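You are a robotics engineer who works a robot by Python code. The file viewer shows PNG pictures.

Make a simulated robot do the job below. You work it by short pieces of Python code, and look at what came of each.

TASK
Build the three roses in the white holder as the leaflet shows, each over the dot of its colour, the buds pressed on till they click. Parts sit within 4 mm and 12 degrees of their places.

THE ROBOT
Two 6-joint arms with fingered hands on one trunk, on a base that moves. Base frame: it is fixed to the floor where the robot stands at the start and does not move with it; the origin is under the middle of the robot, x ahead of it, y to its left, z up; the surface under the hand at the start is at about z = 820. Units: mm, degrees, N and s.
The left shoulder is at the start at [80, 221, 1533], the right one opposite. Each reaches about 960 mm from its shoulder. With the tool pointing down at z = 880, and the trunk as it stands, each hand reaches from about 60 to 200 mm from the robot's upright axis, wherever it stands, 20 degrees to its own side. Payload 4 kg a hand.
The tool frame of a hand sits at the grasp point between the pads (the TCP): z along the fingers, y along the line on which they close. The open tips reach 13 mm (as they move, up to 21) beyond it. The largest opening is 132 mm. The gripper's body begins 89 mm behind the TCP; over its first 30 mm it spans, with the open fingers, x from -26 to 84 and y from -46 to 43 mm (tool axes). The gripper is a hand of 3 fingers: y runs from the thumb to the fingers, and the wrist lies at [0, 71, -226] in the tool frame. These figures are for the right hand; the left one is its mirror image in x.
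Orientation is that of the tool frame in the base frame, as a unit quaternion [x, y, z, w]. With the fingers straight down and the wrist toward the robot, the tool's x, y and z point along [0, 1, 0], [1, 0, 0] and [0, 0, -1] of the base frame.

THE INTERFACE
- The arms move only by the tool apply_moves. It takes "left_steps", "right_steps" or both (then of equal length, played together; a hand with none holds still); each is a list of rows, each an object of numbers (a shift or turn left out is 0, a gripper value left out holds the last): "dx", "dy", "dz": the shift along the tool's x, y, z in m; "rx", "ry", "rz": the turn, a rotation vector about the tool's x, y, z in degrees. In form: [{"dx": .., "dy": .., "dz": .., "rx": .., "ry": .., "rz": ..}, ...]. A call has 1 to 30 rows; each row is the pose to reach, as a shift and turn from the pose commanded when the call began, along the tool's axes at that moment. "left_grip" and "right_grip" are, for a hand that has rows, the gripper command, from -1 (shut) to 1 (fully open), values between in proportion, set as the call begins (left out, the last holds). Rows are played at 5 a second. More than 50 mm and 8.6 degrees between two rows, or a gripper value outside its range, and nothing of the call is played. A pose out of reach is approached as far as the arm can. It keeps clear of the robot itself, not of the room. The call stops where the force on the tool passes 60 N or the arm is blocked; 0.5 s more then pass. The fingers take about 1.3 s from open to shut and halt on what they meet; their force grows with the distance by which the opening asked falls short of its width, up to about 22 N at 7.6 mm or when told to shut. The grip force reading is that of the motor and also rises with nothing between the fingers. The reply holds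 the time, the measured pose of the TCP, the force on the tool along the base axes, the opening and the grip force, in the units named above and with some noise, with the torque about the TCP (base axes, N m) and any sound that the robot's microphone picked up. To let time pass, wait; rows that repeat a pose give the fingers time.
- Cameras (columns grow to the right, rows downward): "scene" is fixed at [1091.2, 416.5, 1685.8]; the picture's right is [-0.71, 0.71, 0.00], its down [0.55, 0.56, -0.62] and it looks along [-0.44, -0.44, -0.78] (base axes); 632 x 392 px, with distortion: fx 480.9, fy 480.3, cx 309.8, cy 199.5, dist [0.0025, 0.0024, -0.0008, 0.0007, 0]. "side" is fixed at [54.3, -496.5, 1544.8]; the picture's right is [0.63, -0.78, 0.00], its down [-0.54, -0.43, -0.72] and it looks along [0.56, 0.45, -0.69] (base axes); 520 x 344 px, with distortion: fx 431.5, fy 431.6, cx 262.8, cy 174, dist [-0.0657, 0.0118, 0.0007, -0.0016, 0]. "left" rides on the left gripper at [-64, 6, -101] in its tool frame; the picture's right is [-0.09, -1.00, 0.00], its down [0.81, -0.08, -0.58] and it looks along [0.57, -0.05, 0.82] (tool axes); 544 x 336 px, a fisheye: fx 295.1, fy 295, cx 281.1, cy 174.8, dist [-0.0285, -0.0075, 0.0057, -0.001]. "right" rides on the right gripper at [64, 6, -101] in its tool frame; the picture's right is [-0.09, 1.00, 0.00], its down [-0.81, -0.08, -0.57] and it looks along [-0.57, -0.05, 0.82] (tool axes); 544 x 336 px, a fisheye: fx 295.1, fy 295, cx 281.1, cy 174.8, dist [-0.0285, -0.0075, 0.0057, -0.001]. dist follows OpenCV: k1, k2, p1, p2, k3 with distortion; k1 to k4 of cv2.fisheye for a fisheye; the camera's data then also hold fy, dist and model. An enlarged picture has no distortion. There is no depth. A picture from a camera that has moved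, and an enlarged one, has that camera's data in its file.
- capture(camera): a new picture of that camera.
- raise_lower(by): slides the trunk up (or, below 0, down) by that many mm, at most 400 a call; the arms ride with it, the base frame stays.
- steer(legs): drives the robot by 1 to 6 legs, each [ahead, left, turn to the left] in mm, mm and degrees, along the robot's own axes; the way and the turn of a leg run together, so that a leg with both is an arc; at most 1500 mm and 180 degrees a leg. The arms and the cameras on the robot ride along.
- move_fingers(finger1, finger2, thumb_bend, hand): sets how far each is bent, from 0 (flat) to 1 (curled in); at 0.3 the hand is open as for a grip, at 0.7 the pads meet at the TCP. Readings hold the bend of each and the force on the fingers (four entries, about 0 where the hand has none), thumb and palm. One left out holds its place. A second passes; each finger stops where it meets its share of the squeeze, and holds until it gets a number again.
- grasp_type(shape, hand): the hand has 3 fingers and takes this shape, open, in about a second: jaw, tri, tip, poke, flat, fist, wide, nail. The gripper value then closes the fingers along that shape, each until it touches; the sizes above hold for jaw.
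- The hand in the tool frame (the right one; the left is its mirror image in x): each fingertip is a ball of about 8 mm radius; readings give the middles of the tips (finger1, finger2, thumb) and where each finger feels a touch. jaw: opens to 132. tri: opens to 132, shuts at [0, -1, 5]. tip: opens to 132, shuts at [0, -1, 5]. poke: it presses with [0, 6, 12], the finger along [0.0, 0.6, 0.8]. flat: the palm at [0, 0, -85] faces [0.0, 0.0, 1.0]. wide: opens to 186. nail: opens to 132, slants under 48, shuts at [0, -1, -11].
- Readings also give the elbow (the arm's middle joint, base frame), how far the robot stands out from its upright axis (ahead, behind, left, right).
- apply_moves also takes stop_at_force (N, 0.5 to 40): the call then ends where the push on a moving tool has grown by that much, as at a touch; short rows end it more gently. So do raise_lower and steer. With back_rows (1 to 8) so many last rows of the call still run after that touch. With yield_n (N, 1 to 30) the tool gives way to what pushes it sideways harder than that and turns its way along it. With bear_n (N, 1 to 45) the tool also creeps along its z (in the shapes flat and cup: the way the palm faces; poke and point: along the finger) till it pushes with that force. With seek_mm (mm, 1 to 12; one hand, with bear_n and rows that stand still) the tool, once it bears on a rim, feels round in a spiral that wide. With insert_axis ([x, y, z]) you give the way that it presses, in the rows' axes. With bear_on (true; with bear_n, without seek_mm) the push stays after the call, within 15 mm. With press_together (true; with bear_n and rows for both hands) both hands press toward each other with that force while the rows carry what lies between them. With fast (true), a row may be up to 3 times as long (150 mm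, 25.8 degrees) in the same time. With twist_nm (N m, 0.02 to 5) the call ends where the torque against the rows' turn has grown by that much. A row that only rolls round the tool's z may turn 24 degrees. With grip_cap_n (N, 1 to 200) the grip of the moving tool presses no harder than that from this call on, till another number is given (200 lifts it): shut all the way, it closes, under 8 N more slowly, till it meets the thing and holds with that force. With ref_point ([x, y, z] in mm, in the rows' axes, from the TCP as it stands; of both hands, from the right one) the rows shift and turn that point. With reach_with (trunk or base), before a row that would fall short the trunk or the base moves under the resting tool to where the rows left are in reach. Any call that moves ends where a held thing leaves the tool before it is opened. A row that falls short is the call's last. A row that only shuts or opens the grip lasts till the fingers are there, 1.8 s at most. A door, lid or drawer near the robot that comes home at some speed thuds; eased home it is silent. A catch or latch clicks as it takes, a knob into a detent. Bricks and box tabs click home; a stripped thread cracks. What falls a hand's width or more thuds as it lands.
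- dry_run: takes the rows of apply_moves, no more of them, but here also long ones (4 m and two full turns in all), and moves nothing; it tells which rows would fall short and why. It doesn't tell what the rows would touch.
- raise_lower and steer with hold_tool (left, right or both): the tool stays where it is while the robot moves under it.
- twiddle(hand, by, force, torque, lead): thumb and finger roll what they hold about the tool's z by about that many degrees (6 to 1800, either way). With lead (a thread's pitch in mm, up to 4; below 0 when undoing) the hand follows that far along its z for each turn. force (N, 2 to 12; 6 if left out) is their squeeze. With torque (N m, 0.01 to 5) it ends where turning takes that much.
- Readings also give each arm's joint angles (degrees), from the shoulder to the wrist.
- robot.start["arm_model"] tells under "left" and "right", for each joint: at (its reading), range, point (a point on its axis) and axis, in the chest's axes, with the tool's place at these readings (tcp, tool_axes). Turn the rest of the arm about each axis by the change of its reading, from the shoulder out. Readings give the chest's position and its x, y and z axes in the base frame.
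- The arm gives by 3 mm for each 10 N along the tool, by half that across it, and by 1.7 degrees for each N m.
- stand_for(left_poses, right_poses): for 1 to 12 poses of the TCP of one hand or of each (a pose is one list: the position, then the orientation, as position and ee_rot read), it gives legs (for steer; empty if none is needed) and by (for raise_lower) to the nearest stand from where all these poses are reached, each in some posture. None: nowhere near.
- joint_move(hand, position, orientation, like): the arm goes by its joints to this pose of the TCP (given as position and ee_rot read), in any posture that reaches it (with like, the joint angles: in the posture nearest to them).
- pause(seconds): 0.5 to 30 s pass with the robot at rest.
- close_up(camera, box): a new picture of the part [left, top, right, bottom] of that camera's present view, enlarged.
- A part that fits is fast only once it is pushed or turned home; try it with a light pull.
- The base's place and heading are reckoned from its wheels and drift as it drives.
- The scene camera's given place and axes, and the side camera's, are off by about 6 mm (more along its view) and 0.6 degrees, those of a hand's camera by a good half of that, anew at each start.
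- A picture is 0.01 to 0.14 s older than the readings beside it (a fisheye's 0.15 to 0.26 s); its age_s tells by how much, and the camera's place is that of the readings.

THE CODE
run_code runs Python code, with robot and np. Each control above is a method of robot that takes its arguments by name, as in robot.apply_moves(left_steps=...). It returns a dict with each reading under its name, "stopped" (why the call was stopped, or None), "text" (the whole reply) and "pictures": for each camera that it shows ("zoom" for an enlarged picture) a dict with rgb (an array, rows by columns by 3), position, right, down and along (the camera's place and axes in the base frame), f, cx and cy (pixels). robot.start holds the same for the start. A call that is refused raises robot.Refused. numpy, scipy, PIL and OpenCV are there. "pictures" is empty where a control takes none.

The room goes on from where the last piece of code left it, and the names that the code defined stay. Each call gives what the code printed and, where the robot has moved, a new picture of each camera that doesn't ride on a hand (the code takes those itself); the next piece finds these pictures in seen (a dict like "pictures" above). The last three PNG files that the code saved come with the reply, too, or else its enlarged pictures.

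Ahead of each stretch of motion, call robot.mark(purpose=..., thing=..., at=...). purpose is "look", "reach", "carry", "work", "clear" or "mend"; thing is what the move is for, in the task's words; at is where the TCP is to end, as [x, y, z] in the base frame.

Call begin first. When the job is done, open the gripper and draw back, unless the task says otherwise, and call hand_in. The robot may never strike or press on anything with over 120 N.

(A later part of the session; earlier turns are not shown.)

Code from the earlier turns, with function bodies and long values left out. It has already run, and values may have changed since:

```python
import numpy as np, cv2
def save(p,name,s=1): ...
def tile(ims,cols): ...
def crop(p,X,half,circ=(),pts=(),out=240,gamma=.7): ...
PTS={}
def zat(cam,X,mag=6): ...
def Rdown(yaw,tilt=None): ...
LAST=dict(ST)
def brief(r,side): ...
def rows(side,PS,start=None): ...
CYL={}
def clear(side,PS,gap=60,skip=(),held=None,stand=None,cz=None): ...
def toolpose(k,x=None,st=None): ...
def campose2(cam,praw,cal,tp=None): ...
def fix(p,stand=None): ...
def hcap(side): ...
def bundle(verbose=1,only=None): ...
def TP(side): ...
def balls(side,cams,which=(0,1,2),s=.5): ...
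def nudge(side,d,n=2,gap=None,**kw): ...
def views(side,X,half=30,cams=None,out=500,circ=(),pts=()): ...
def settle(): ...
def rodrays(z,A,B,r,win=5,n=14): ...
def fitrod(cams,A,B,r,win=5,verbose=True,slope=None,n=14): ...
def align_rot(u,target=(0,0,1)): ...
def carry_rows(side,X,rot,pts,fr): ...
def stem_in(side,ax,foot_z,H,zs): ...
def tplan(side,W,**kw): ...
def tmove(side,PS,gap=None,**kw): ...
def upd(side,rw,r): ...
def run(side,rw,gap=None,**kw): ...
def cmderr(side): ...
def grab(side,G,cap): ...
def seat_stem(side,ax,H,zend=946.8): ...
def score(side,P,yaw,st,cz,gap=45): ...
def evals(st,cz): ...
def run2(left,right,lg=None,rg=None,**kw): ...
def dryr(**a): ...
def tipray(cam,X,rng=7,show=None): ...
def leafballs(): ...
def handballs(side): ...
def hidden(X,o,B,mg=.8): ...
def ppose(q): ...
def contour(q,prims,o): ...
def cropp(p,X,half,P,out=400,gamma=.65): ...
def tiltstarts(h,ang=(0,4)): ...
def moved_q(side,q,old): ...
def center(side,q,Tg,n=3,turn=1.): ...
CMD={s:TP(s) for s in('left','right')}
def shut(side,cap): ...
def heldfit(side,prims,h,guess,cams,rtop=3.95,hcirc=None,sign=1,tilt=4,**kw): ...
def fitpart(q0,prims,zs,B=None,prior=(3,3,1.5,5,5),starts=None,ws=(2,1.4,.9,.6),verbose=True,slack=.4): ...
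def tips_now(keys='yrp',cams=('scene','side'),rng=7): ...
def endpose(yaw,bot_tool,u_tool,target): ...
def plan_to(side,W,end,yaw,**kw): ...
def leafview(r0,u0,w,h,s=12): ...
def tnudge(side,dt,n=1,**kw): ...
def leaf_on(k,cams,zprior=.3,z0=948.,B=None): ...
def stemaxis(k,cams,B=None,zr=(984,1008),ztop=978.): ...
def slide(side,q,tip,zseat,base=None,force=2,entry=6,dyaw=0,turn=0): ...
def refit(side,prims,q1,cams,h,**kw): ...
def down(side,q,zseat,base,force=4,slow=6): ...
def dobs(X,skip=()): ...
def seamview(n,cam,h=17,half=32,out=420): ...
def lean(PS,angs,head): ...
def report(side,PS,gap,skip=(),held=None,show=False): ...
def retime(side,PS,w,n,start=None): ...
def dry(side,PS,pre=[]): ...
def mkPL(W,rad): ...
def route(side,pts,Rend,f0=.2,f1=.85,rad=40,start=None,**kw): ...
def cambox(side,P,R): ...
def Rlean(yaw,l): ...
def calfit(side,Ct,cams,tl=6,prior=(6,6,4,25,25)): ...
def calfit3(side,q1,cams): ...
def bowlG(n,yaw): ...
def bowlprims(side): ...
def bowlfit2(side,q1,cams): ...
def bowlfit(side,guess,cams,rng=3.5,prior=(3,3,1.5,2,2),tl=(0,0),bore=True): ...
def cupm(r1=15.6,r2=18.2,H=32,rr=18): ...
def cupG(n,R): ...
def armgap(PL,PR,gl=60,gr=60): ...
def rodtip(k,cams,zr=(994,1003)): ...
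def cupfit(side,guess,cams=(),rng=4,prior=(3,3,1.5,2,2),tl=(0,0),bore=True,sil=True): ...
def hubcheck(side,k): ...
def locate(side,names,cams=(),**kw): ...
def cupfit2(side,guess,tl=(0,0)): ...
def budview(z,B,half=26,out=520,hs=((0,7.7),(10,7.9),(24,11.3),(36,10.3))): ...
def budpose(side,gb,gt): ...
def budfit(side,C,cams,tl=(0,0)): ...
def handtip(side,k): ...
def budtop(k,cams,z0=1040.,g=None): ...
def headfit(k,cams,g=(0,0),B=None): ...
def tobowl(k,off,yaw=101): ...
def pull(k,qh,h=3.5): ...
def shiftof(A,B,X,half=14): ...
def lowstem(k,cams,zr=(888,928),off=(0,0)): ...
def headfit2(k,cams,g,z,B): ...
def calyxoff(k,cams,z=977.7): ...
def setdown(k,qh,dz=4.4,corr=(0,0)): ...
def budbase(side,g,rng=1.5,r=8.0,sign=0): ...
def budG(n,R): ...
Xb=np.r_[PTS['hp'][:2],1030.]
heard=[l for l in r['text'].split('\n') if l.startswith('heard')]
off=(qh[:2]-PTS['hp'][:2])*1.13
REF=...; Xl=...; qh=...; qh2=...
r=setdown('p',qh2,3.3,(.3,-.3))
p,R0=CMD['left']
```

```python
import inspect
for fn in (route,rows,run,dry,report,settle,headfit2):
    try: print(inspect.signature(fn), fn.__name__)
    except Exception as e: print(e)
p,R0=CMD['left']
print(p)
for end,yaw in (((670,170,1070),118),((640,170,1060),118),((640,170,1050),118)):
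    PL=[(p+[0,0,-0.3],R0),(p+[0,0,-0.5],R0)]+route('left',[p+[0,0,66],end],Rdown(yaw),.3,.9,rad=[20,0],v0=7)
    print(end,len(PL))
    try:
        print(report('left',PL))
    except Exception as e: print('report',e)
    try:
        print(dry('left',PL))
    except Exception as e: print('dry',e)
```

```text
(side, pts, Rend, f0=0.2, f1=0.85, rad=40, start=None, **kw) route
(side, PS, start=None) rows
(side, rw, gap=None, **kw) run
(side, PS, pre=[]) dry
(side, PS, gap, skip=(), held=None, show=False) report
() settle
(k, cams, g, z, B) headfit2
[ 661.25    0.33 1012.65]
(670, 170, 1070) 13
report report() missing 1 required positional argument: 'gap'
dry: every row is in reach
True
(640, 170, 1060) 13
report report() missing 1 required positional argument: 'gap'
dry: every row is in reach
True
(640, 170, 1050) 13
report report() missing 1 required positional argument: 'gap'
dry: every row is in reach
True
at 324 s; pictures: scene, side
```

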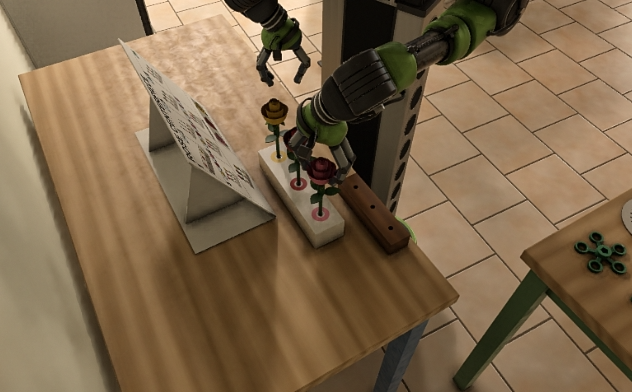

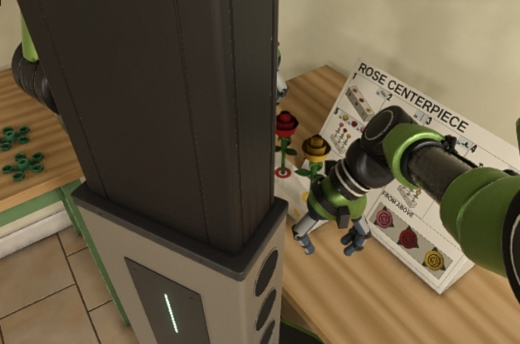

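```python
p,R0=CMD['left']
print(R0)
for end,yaw in (((670,170,1070),118),((660,150,1085),112)):
    PL=[(p+[0,0,-0.4],R0),(p+[0,0,-0.4],R0)]+route('left',[p+[0,0,66],end],Rdown(yaw),.3,.9,rad=[20,0],v0=7)
    print(end,len(PL))
    for q,_ in PL: print(np.round(q,1))
    print(report('left',PL,68))
    print(dry('left',PL))
print(TP('left') if 'TP' in globals() else None)
```

```text
[[-0.96 -0.29  0.  ]
 [-0.29  0.96  0.02]
 [-0.01  0.02 -1.  ]]
(670, 170, 1070) 13
[ 661.2    0.3 1012.2]
[ 661.2    0.3 1012.2]
[ 661.2    0.3 1018.1]
[ 661.2    0.3 1030.3]
[ 661.2    0.3 1049.3]
[ 661.5    5.7 1073.7]
[ 663.2   37.4 1076.8]
[ 665.1   75.3 1074.8]
[ 666.8  108.2 1073.1]
[ 668.1  134.1 1071.8]
[ 669.1  153.1 1070.9]
[ 669.7  165.  1070.3]
[ 670.  170. 1070.]
left rows 13 joint margin 3@12 leaflet 128@0 max dq 10 end q [  26.  -15.    0.  126.   43. -112.   97.]
   clear [('rp_', (5, 2)), ('rpc', (14, 0)), ('rr_', (20, 1)), ('rpb', (22, 3))] steps 38 3.5
None
dry: every row is in reach
True
(660, 150, 1085) 13
[ 661.2    0.3 1012.2]
[ 661.2    0.3 1012.2]
[ 661.2    0.3 1017.7]
[ 661.2    0.3 1028.9]
[ 661.2    0.3 1046.3]
[ 661.2    2.5 1069.7]
[ 661.    28.6 1079.8]
[ 660.7   63.3 1081.3]
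[ 660.5   93.4 1082.6]
[ 660.3  117.1 1083.6]
[ 660.1  134.4 1084.3]
[ 660.   145.4 1084.8]
[ 660.  150. 1085.]
left rows 13 joint margin -1@12 leaflet 128@0 max dq 9 end q [  24.  -17.    0.  130.   44. -116.   96.]
   clear [('rp_', (5, 2)), ('rpc', (14, 0)), ('rr_', (20, 1)), ('rpb', (22, 4))] steps 35 1.7
None
dry: every row is in reach
True
(array([ 660.53,    0.82, 1012.67]), array([[-0.96, -0.29,  0.  ],
       [-0.29,  0.96,  0.02],
       [-0.01,  0.02, -1.  ]]))
at 324 s; pictures: scene, side
```

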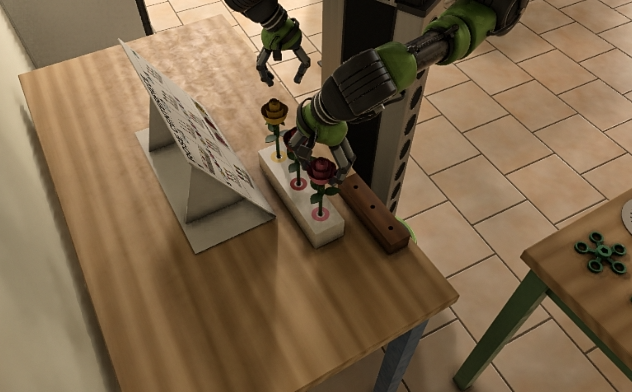

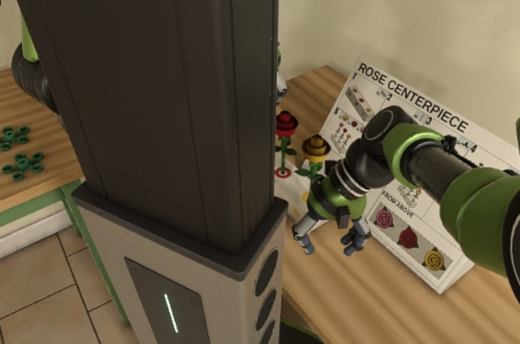

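```python
p,R0=CMD['left']
PL=[(p+[0,0,-0.4],R0),(p+[0,0,-0.39],R0)]+route('left',[p+[0,0,66],(670,170,1070)],Rdown(118),.3,.9,rad=[20,0],v0=7)
robot.mark(purpose='clear',thing='pink rose',at=[670,170,1070])
r=run('left',rows('left',PL,start=CMD['left']),68)
print(r['text'][:900] if isinstance(r,dict) else r)
```

```text
left t 329.2 stop: None | p [ 667.4  170.8 1067.8] yaw 118.0 tilt 0.11 F [-0.8, 0.6, 0.6] gap 67.9 grip 0.0 ff [0.0, 0.0, 0.1, 0.0, 0.0, 0.0] q [27.5, -16.1, 0.0, 125.9, 43.0, -111.8, 95.3] cz 1582.2
   > left joints allow a turn about the tool's z of: [0.0, -40.0]
t: 329.2
left_position: [667.4, 170.8, 1067.8]
left_ee_rot: [-0.242, 0.97, -0.001, 0.0]
left_force: [-0.8, 0.6, 0.6]
left_torque: [0.01, 0.03, -0.01]
left_finger_gap: 67.9
left_gripper_force: 0.0
left_shape: jaw
left_bend: [0.49, 0.49, 0.5]
left_finger forces: [0.0, 0.0, 0.1, 0.0, 0.0, 0.0]
left_fingertips: [[-12.4, 41.7, 5.8], [12.0, 41.9, 6.0], [-0.3, -42.5, 4.0]]
left_joint angles: [27.5, -16.1, 0.0, 125.9, 43.0, -111.8, 95.3]
left_elbow: [372.6, 24.1, 1211.5]
right_position: [472.2, -307.4, 952.5]
right_ee_rot: [0.923, 0.385, 0.004, 0.0]
right_force: [0.3, -0.5, -0.2]
right_torque: [0.0, -0.01, 0.02]
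right_finger_gap: 47.7
right_gripper_force: 0.0
right_shape: jaw
right_bend: [0.56, 0.56, 0.56]
right_finger forces: [0.0, 0.0, 0.0, 0.0, 0.1, 0.0]
right_fingertips: [[11.8, 31.7, 4.9], [-12.2, 32.8, 4.7], [0.0, -32.8, 4.4]]
right_joint angles: [-34.2, -55.8, 0.0, 124.0, 42.1, -73.1, 75.
at 329 s; pictures: scene, side
```

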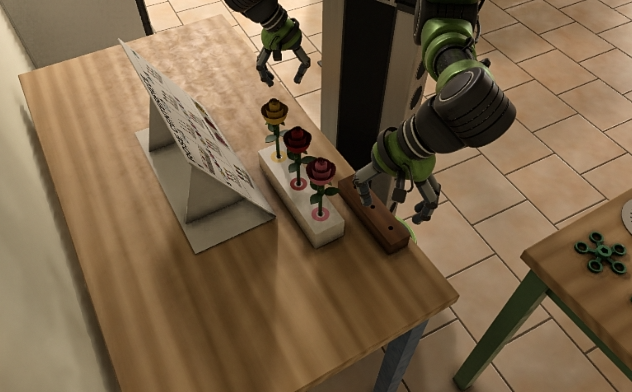

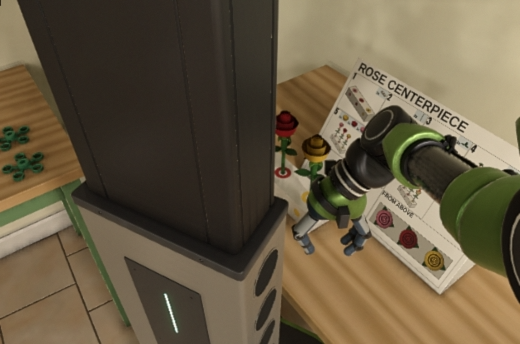

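```python
import inspect
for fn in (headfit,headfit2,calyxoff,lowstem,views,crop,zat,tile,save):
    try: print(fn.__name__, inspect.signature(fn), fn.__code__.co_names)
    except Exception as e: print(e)
a=robot.close_up(camera='scene',box=[240,85,375,255])
b=robot.close_up(camera='side',box=[255,95,355,215])
c=robot.capture(camera='left')
from PIL import Image
Image.fromarray(a['pictures']['zoom']['rgb']).save('fin_scene.png')
Image.fromarray(b['pictures']['zoom']['rgb']).save('fin_side.png')
Image.fromarray(c['pictures']['left']['rgb']).save('fin_left.png')
```

```text
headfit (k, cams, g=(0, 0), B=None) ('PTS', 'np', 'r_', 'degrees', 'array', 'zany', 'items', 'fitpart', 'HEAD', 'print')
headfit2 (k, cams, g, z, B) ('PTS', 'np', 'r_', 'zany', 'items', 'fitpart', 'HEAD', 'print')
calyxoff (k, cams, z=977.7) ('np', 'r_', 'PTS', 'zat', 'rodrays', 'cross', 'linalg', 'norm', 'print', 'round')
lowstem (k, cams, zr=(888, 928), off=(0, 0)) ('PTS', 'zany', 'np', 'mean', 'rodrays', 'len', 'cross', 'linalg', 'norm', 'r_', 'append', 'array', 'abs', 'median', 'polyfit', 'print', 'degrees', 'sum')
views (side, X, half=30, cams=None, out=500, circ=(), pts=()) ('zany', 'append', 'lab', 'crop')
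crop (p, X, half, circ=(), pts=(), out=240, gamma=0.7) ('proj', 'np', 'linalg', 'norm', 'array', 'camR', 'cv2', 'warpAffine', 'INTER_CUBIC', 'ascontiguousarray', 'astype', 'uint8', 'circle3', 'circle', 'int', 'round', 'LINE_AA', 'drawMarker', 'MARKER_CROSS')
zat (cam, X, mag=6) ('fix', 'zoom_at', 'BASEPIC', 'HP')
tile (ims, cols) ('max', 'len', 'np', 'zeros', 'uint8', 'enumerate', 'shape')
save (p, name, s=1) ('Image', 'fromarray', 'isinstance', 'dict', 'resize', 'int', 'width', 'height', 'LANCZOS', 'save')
at 329 s; pictures: fin_scene.png, fin_side.png, fin_left.png
```

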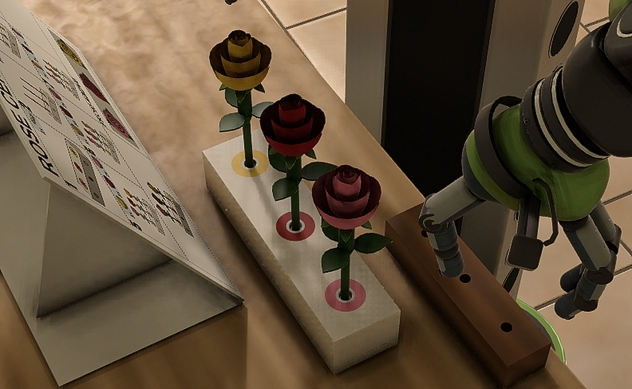

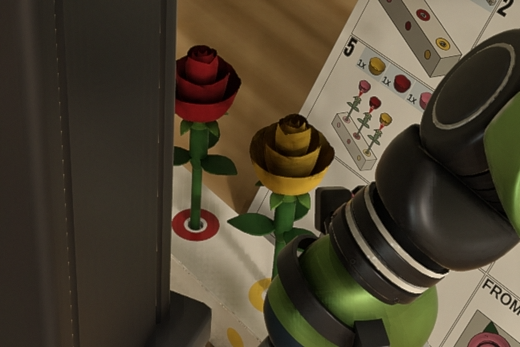

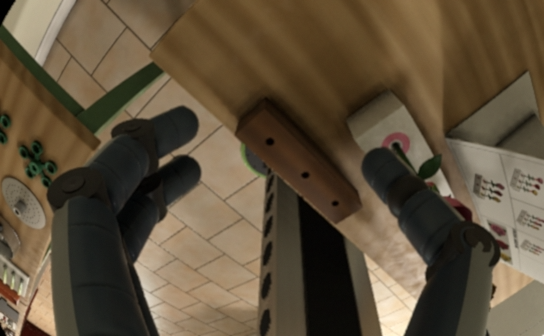

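```python
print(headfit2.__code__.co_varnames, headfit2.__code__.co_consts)
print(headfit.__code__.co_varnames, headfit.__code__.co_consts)
try: print(settle())
except Exception as e: print('settle',e)
for k,cams in (('y',['scene','side']),('r',['scene','side']),('p',['scene'])):
    print('---',k)
    try: 
        out=headfit2(k,cams,np.zeros(2),988.6,None)
    except Exception as e: print('hf',repr(e))
    try: lowstem(k,cams)
    except Exception as e: print('ls',repr(e))
```

```text
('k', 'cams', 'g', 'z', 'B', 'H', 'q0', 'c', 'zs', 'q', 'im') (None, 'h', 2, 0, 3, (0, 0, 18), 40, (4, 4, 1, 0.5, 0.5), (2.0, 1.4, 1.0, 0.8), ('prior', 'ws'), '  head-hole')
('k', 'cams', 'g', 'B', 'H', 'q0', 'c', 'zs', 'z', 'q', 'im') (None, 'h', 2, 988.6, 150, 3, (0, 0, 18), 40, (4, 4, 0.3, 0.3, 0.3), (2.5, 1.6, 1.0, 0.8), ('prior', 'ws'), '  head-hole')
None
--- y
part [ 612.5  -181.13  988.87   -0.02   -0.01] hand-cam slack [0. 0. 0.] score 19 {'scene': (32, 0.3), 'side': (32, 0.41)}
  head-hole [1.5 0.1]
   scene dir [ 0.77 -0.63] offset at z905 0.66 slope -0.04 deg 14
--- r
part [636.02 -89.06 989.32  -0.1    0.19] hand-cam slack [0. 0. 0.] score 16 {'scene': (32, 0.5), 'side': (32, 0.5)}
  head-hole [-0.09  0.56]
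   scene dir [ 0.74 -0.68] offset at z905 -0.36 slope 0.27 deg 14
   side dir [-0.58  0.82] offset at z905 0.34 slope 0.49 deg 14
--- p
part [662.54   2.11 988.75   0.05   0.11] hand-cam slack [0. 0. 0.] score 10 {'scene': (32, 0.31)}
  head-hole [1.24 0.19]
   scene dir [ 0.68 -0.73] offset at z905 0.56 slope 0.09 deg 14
at 330 s; pictures: scene, side, 1585_zoom.png, 1586_zoom.png, 1587_zoom.png
```

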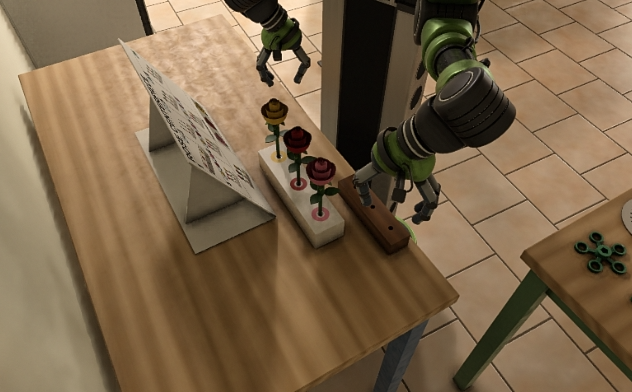

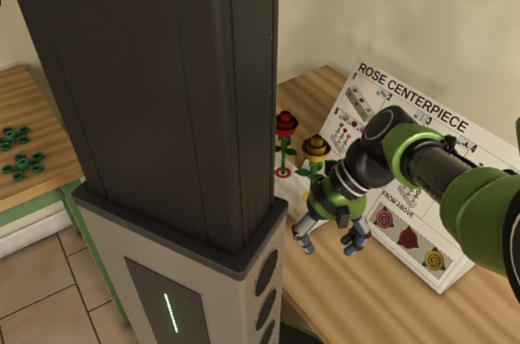

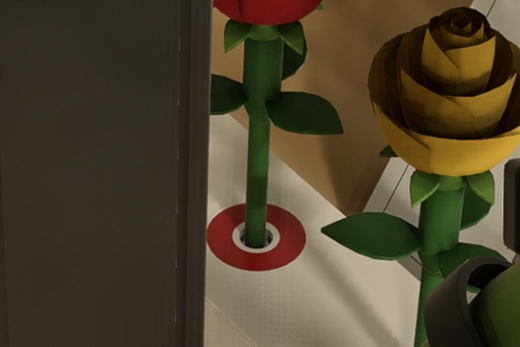

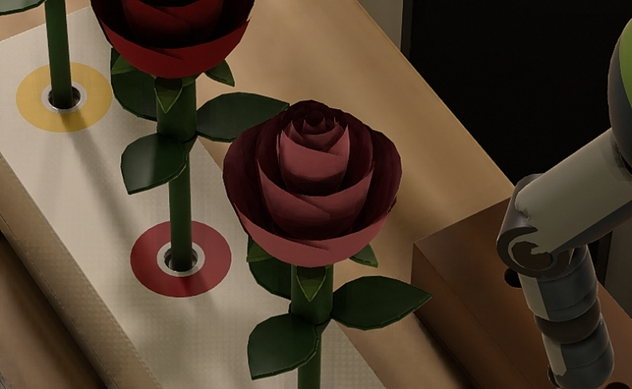

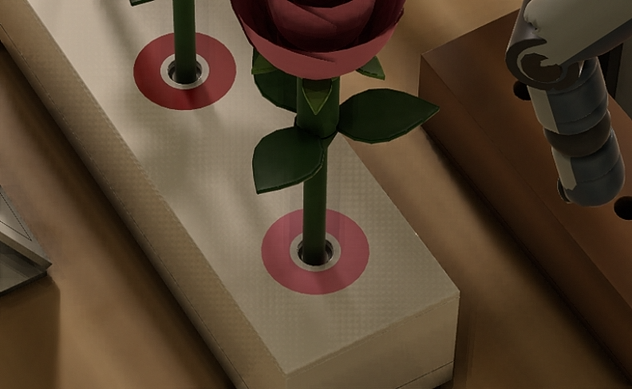

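```python
import glob,os
fs=sorted(glob.glob('*.png'),key=os.path.getmtime)
print([f for f in fs if not f[0].isdigit()][:60])
b=robot.close_up(camera='side',box=[320,50,520,300])
Image.fromarray(b['pictures']['zoom']['rgb']).save('fin_leaflet.png')
s=robot.start['pictures']['side']['rgb']
Image.fromarray(s[40:310,290:520]).resize((920,1080),Image.LANCZOS).save('fin_leaflet0.png')
```

```text
['c.png', 'a.png', 'b.png', 'fin_scene.png', 'fin_side.png', 'fin_left.png']
at 330 s; pictures: fin_leaflet.png, fin_leaflet0.png
```

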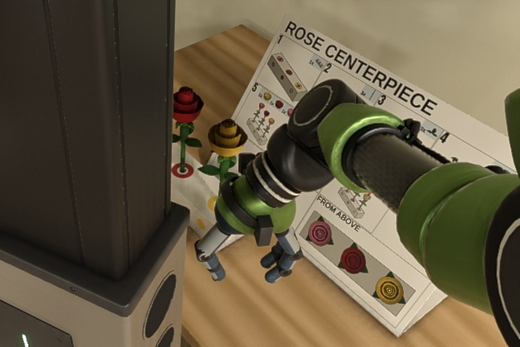

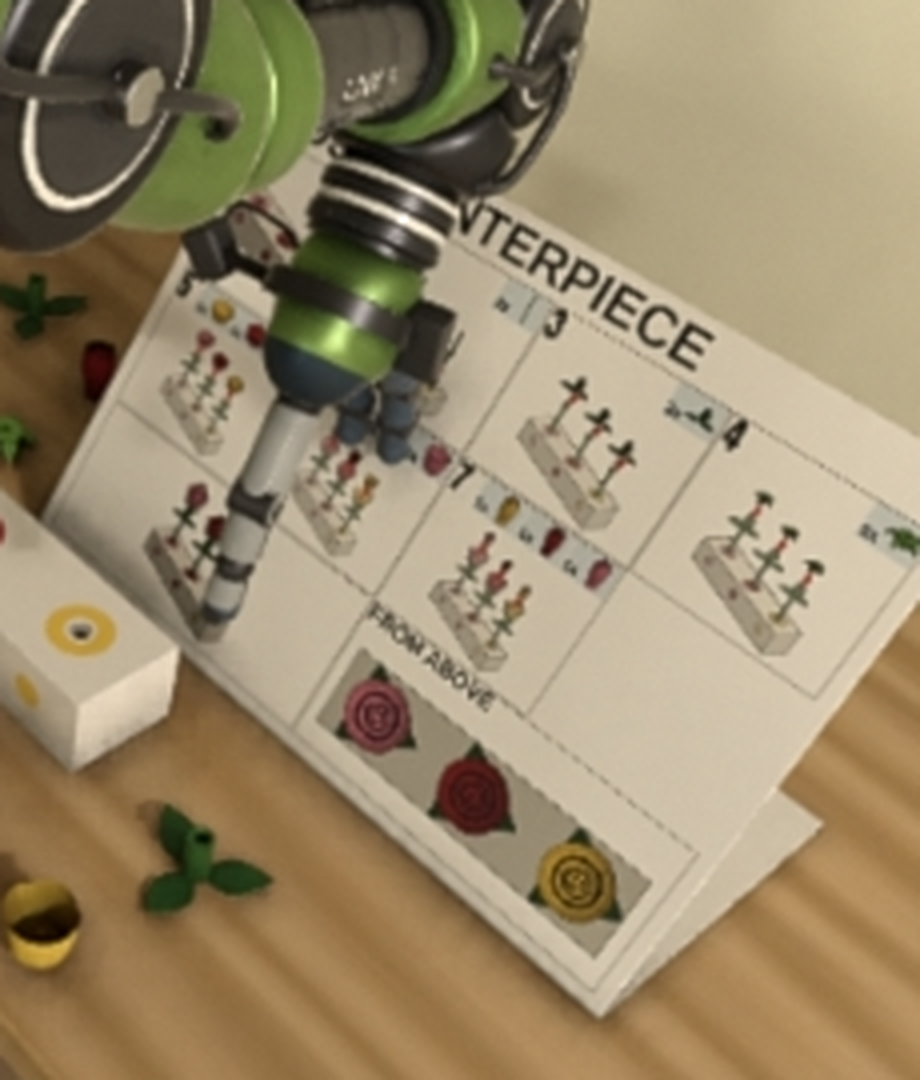

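Request:
hand_in()

```text
Handed in.
```

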